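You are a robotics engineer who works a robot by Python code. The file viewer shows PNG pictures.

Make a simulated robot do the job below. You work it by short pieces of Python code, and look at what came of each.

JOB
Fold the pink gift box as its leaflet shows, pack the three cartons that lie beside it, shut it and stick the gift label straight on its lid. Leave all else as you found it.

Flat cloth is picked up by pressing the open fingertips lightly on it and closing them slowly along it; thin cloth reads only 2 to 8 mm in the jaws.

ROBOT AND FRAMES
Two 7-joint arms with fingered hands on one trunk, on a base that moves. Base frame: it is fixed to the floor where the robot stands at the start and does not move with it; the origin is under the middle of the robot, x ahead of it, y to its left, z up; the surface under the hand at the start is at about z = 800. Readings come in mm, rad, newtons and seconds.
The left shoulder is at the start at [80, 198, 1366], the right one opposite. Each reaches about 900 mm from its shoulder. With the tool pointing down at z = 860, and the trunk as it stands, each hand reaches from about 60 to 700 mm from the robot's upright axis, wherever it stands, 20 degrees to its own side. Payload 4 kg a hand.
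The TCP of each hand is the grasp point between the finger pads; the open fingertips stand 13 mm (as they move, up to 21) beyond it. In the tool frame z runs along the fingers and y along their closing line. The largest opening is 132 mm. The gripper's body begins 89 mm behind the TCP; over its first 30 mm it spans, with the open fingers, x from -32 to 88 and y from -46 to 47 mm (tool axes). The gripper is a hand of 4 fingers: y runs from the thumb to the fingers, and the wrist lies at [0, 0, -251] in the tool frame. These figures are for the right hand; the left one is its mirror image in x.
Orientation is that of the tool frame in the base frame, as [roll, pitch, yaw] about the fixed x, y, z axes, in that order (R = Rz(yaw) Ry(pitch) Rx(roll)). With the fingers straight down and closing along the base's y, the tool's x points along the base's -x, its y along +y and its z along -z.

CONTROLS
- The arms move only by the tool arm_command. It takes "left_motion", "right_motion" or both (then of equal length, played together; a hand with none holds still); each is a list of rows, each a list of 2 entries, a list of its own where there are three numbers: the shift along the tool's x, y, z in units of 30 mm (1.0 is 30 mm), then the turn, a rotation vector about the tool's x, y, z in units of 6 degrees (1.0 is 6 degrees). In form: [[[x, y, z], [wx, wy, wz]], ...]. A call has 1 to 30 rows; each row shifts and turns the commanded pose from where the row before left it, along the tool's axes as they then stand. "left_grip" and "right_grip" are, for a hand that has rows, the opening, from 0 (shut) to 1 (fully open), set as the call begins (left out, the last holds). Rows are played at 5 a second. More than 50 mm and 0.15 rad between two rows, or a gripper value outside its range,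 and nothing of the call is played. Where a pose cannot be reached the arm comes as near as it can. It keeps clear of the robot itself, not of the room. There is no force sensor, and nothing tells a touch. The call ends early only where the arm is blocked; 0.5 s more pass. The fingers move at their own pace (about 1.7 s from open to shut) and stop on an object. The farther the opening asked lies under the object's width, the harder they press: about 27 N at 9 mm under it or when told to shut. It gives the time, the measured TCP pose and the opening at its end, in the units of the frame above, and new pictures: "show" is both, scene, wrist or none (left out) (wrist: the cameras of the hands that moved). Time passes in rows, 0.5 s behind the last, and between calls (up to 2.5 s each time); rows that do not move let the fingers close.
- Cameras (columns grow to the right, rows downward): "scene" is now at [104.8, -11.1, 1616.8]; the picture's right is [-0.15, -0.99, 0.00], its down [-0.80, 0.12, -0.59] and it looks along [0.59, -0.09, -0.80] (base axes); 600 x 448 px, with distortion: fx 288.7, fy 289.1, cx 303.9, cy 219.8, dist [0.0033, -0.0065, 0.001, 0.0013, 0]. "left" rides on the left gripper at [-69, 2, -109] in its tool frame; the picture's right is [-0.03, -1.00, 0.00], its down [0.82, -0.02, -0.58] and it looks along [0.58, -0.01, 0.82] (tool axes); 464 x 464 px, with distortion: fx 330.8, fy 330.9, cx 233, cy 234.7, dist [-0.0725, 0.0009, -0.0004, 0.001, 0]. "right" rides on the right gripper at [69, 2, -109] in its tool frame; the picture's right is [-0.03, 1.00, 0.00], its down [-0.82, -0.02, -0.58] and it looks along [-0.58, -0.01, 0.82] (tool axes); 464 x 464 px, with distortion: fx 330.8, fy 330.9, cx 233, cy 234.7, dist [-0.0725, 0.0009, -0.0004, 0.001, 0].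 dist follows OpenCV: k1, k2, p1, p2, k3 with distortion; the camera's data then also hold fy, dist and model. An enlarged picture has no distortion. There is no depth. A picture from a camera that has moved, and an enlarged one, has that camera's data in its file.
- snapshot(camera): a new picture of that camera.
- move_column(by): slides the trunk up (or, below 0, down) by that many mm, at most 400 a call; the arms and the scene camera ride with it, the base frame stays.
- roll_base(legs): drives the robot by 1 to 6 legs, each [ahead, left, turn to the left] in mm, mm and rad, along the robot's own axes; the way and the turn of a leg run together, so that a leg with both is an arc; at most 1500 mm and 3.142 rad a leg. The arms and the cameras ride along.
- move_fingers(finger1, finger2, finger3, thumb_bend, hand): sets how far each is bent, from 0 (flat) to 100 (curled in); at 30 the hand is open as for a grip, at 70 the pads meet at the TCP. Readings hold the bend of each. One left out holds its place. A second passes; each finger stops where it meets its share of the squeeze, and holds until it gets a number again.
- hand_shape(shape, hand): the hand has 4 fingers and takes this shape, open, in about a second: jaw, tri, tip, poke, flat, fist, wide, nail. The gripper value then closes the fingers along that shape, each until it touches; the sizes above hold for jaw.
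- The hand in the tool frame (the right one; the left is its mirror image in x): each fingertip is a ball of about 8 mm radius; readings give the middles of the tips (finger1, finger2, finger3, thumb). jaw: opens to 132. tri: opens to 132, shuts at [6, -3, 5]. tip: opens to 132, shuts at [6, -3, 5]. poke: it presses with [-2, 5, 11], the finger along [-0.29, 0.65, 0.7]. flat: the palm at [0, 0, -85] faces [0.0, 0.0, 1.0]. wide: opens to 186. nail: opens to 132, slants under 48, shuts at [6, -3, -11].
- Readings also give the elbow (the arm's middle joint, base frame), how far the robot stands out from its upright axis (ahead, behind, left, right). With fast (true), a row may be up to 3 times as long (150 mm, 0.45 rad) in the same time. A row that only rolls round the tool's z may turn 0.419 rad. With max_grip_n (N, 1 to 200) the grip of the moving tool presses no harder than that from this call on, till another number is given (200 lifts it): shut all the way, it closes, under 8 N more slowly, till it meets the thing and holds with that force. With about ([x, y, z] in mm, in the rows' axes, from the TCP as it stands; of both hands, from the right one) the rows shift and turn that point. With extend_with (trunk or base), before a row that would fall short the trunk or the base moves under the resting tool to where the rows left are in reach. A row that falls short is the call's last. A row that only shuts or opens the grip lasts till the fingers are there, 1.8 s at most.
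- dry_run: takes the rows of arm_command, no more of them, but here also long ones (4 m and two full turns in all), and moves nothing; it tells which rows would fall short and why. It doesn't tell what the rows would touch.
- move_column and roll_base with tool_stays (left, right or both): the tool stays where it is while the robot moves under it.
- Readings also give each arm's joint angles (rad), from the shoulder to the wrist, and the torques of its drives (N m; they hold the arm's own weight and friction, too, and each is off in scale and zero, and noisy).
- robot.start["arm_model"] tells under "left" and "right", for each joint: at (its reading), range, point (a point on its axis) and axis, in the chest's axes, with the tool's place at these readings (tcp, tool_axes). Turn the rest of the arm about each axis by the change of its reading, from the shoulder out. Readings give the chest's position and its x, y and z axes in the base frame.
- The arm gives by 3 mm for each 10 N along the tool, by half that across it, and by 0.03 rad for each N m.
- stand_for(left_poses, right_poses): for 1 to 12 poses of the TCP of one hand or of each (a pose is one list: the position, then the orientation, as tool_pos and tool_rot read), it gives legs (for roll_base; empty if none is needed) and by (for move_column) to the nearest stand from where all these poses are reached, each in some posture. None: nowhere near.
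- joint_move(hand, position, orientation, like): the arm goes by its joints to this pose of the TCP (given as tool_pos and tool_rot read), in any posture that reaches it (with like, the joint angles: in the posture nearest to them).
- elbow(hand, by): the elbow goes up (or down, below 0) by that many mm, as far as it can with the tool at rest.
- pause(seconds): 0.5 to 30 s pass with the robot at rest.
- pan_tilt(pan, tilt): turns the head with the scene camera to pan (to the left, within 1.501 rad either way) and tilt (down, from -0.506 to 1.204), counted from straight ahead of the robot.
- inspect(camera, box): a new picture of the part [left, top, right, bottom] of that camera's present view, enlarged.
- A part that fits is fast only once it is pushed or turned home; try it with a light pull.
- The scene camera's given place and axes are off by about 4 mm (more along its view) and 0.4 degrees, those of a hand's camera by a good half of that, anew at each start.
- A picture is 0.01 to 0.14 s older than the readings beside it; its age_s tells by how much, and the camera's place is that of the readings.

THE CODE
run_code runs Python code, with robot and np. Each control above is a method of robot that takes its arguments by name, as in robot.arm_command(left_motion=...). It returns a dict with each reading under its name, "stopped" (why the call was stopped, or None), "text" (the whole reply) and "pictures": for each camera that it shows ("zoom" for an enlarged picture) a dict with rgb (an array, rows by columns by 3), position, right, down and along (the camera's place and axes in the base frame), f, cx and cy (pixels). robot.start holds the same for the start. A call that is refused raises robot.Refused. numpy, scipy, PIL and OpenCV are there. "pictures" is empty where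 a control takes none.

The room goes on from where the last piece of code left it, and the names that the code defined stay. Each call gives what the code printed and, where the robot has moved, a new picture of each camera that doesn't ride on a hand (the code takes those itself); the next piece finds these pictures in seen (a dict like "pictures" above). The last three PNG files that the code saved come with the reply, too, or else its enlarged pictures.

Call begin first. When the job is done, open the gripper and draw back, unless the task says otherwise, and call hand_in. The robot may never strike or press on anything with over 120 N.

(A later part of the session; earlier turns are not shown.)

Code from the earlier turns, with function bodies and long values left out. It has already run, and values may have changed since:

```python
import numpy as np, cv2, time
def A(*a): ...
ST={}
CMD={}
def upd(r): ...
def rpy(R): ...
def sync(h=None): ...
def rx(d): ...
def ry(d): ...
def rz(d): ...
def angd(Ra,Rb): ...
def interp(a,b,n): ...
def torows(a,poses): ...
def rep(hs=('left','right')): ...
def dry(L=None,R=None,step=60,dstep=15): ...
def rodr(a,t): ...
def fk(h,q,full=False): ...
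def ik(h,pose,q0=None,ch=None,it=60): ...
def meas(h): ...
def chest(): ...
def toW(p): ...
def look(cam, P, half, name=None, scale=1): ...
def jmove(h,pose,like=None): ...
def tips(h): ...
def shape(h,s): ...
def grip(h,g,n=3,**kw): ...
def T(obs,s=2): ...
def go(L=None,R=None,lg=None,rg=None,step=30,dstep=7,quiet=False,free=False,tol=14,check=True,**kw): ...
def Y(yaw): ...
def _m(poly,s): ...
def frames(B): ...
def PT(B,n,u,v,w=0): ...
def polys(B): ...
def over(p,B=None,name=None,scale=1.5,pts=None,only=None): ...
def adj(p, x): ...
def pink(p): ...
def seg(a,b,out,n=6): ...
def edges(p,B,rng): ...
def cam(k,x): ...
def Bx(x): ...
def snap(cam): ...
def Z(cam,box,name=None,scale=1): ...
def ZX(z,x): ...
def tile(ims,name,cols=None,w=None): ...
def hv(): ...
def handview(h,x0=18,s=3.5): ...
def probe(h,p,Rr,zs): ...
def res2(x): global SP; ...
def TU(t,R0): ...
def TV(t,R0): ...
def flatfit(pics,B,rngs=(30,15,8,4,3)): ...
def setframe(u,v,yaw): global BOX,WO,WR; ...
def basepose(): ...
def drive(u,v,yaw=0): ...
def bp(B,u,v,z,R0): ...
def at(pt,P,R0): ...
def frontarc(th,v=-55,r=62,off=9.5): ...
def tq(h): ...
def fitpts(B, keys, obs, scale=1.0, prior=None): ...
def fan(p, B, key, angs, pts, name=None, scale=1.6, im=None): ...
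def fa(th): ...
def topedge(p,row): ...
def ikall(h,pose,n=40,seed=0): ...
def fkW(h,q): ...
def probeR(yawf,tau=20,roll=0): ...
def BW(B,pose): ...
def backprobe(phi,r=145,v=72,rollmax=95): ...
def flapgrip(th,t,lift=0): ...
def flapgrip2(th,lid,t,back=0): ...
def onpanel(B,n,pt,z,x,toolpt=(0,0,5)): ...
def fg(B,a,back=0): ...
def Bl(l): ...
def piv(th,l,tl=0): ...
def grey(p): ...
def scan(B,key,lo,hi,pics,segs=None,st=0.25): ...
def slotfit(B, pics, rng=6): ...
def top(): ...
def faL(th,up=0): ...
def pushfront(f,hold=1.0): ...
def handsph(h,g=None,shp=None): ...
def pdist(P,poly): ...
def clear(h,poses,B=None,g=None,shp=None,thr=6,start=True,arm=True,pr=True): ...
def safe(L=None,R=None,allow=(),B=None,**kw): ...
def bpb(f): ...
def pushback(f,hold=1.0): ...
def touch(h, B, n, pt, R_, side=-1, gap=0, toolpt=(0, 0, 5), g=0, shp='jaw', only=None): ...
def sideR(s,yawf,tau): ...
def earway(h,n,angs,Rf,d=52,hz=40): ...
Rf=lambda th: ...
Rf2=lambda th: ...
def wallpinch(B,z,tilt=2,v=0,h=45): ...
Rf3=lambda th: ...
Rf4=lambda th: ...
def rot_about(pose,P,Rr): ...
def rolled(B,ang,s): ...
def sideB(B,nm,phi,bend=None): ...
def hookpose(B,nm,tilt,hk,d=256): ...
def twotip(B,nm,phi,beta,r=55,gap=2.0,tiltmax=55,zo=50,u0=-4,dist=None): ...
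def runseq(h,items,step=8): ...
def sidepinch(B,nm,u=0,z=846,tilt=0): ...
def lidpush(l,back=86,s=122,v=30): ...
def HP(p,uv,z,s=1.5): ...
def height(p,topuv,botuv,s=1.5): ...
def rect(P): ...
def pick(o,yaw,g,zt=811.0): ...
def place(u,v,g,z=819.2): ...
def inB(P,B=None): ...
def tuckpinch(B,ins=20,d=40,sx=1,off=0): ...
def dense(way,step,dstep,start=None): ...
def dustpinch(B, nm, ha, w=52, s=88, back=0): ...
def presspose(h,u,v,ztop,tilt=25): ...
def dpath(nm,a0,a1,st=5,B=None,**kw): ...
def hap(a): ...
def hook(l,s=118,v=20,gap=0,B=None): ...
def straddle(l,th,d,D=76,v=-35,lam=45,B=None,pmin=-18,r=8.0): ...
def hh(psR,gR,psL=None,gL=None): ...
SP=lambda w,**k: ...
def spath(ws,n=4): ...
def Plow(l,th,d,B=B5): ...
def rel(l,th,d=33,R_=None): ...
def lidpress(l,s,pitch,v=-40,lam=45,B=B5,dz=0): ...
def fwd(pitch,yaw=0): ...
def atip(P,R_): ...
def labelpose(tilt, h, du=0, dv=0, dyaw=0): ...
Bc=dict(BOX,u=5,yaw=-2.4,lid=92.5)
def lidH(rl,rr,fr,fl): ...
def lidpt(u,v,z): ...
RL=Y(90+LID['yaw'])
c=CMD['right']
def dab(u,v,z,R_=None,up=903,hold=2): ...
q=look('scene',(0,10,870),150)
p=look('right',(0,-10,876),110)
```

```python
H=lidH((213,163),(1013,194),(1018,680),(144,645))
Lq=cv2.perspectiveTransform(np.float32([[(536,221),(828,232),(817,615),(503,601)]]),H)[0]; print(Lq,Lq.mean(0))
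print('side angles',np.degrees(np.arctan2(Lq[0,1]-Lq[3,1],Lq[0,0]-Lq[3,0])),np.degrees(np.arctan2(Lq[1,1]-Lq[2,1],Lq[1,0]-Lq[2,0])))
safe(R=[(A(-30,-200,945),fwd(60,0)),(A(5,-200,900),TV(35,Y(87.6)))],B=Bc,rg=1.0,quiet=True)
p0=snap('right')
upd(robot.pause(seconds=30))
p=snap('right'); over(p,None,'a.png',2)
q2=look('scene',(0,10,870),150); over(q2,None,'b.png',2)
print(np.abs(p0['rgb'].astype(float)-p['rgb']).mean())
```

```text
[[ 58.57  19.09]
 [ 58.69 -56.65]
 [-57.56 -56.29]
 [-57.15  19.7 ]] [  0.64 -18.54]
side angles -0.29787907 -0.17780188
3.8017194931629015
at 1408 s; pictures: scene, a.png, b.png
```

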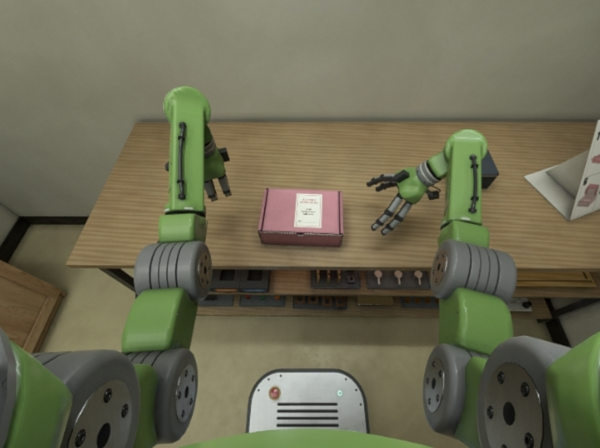

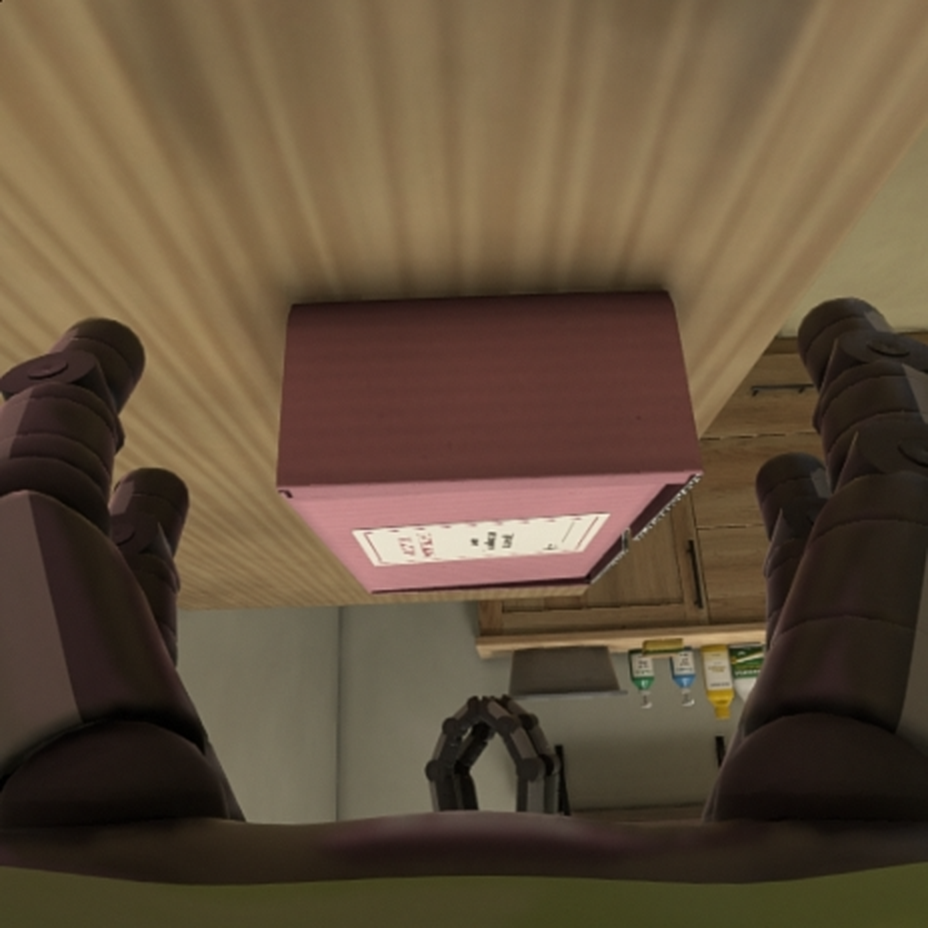

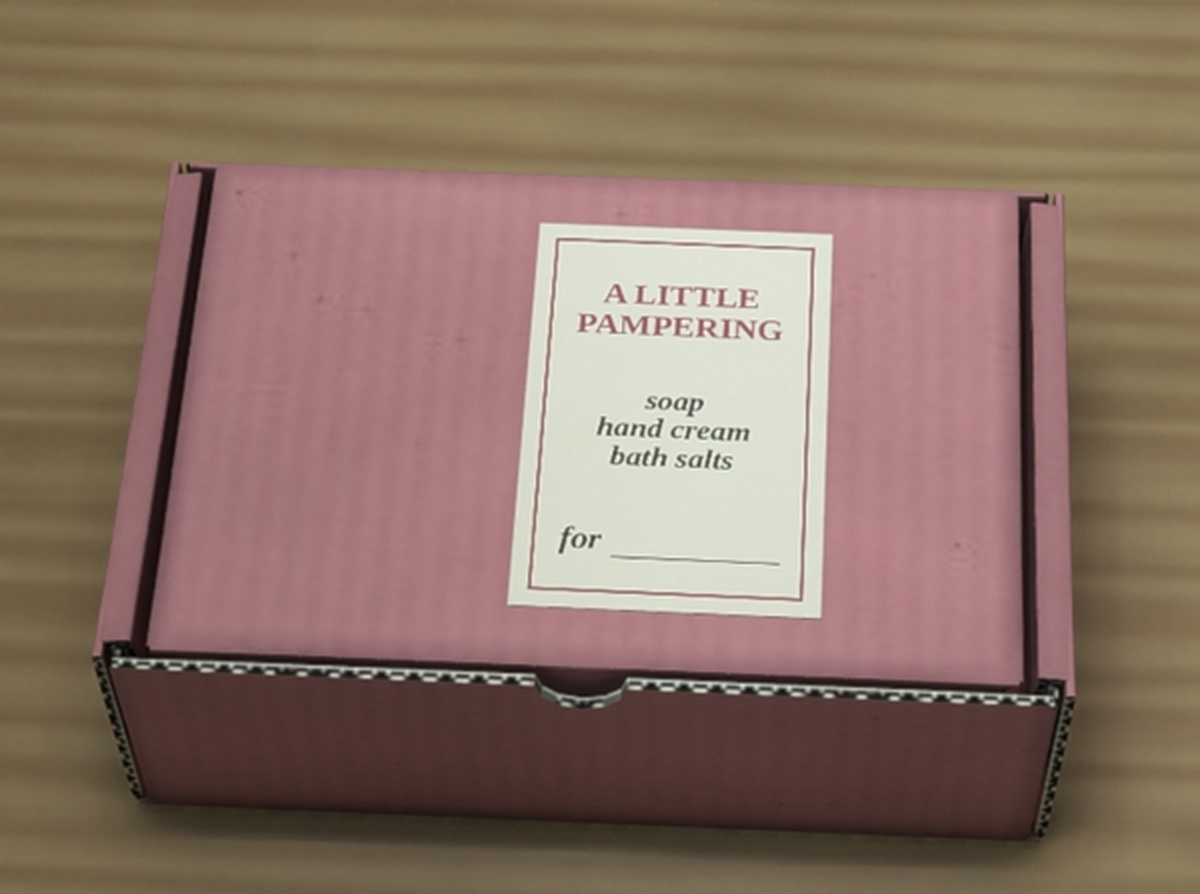

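```python
go(R=(A(0,-260,960),TV(15,Y(87.6))),quiet=True)
safe(L=[(lidpt(0,80,945),RL),(lidpt(3,-17,935),RL),(lidpt(3,-17,900),RL)],B=Bc,lg=0.3,step=20,quiet=True)
go(L=(lidpt(3,-17,885),RL),step=3); 
go(L=(lidpt(3,-25,885),RL),step=2)
go(L=(lidpt(3,-24,905),RL),step=5,quiet=True)
go(L=[(lidpt(0,0,945),RL),(A(10,250,965),Y(120))],step=20,lg=1.0,quiet=True)
q3=look('scene',(0,10,870),150); over(q3,None,'a.png',2)
```

```text
left pos [  9.84  -8.28 890.3 ] err [ 0.55 -2.67  5.3 ] ang 0.5 w 39.9 q [-0.4, 0.4, 0.67, 0.74, 0.82, -2.27, -1.97]
  left pos [ 10.9  -14.84 891.1 ] err [ 1.95 -1.24  6.1 ] ang 0.6 w 39.4 q [-0.41, 0.41, 0.66, 0.74, 0.81, -2.26, -1.96]
at 1422 s; pictures: scene, a.png
```

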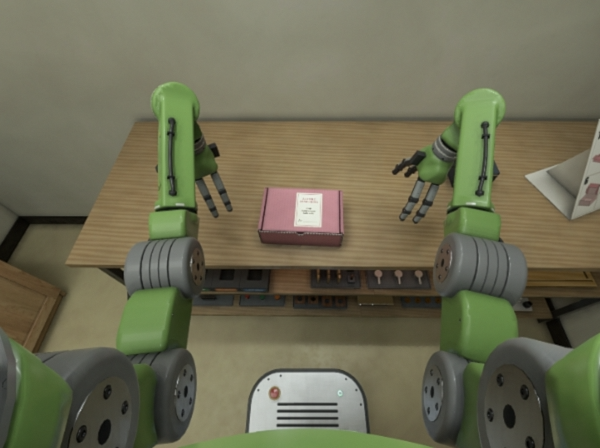

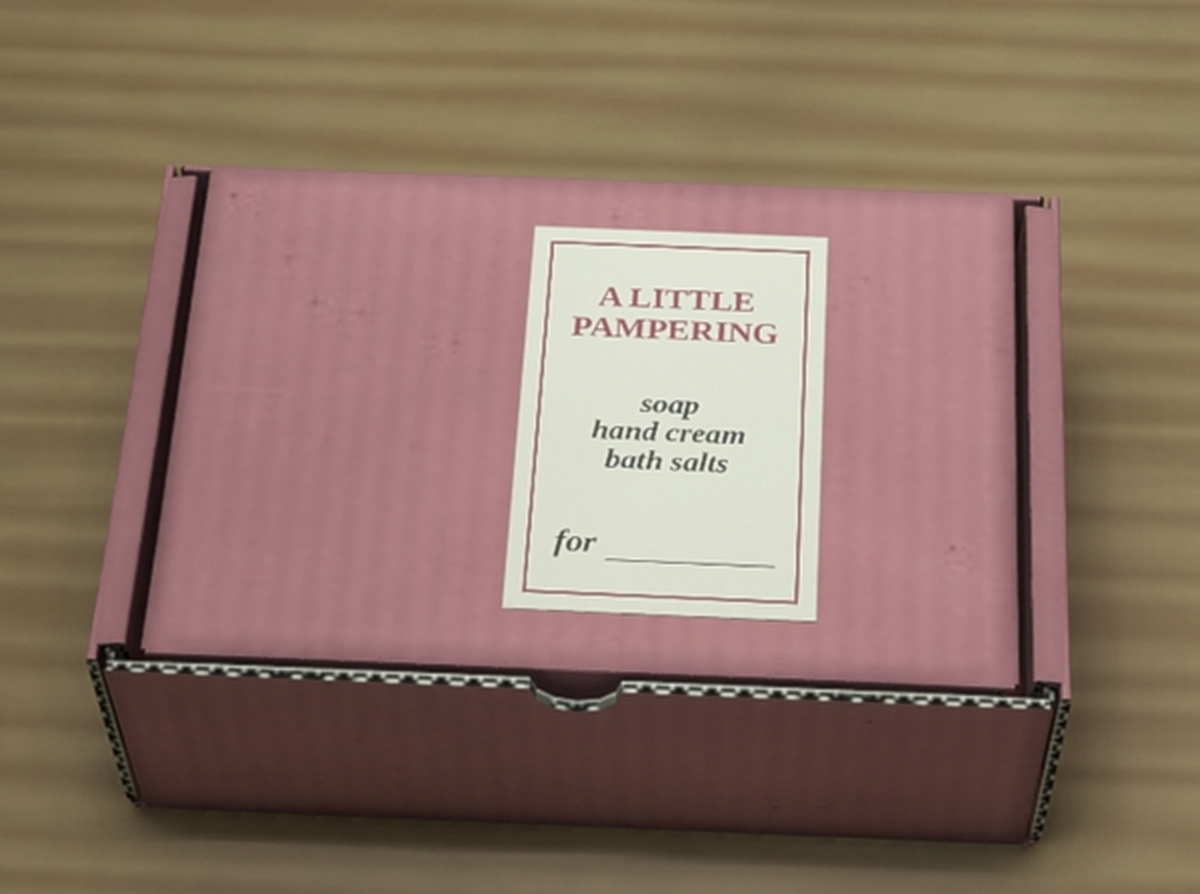

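```python
drive(-740,-60); rep()
s=snap('scene'); over(s,None,'a.png',2,pts=[A(252.2,-602.5,871.7),A(135.5,-592.8,872),A(137.1,-491.9,872),A(196.4,-742,801),A(16,-814,801)])
q3=look('scene',(0,10,860),160); over(q3,None,'b.png',1.6)
print(ST['left_width'],ST['right_width'])
```

```text
stopped None
base [-737.5  -59.2    0.5]
  left pos [-163.14  190.84  964.3 ] err [0. 0. 0.] ang 0.0 w 131.2 q [0.1, 0.18, 1.12, 0.66, 1.04, -2.58, -1.68]
  right pos [-172.82 -315.78  959.3 ] err [0. 0. 0.] ang 0.0 w 131.0 q [0.26, 0.14, 1.32, 0.38, 1.2, -2.42, -2.35]
131.2 131.0
at 1425 s; pictures: scene, a.png, b.png
```

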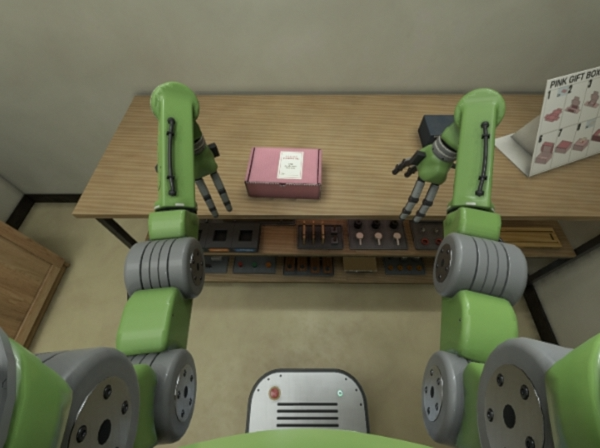

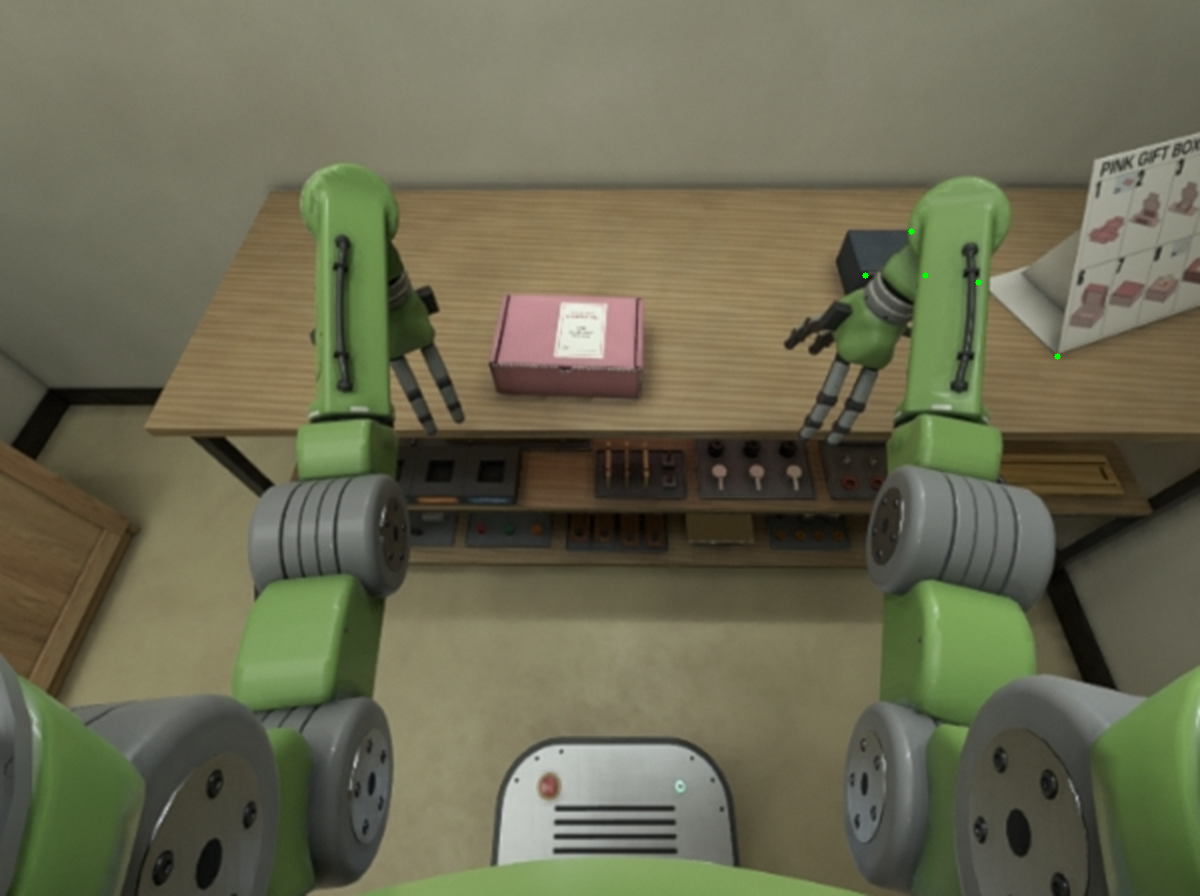

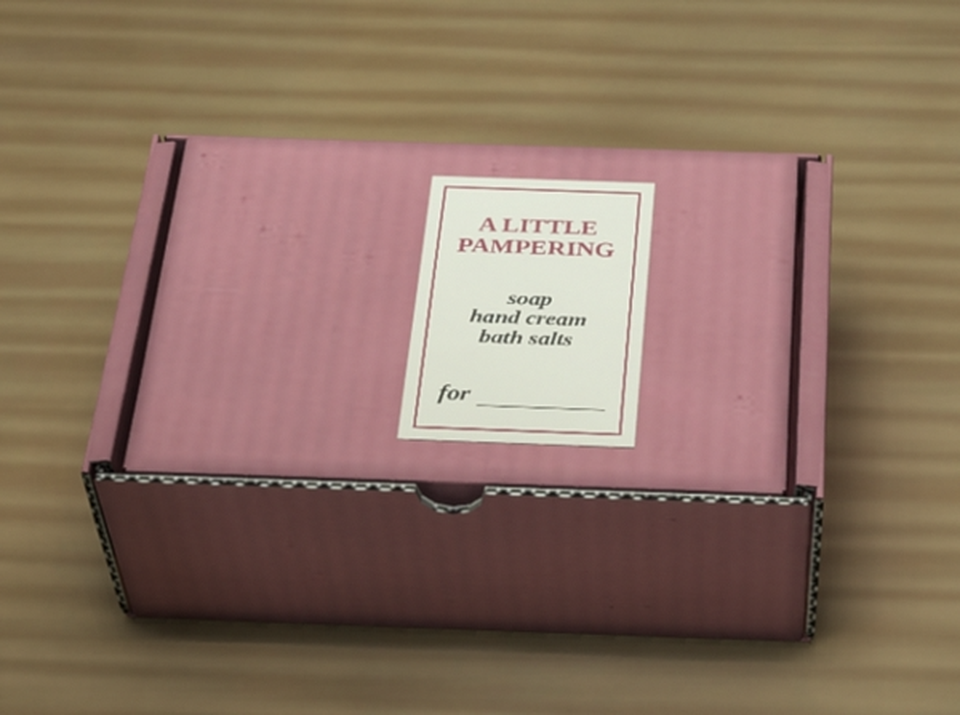

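Request:
hand_in()

```text
Handed in.
```

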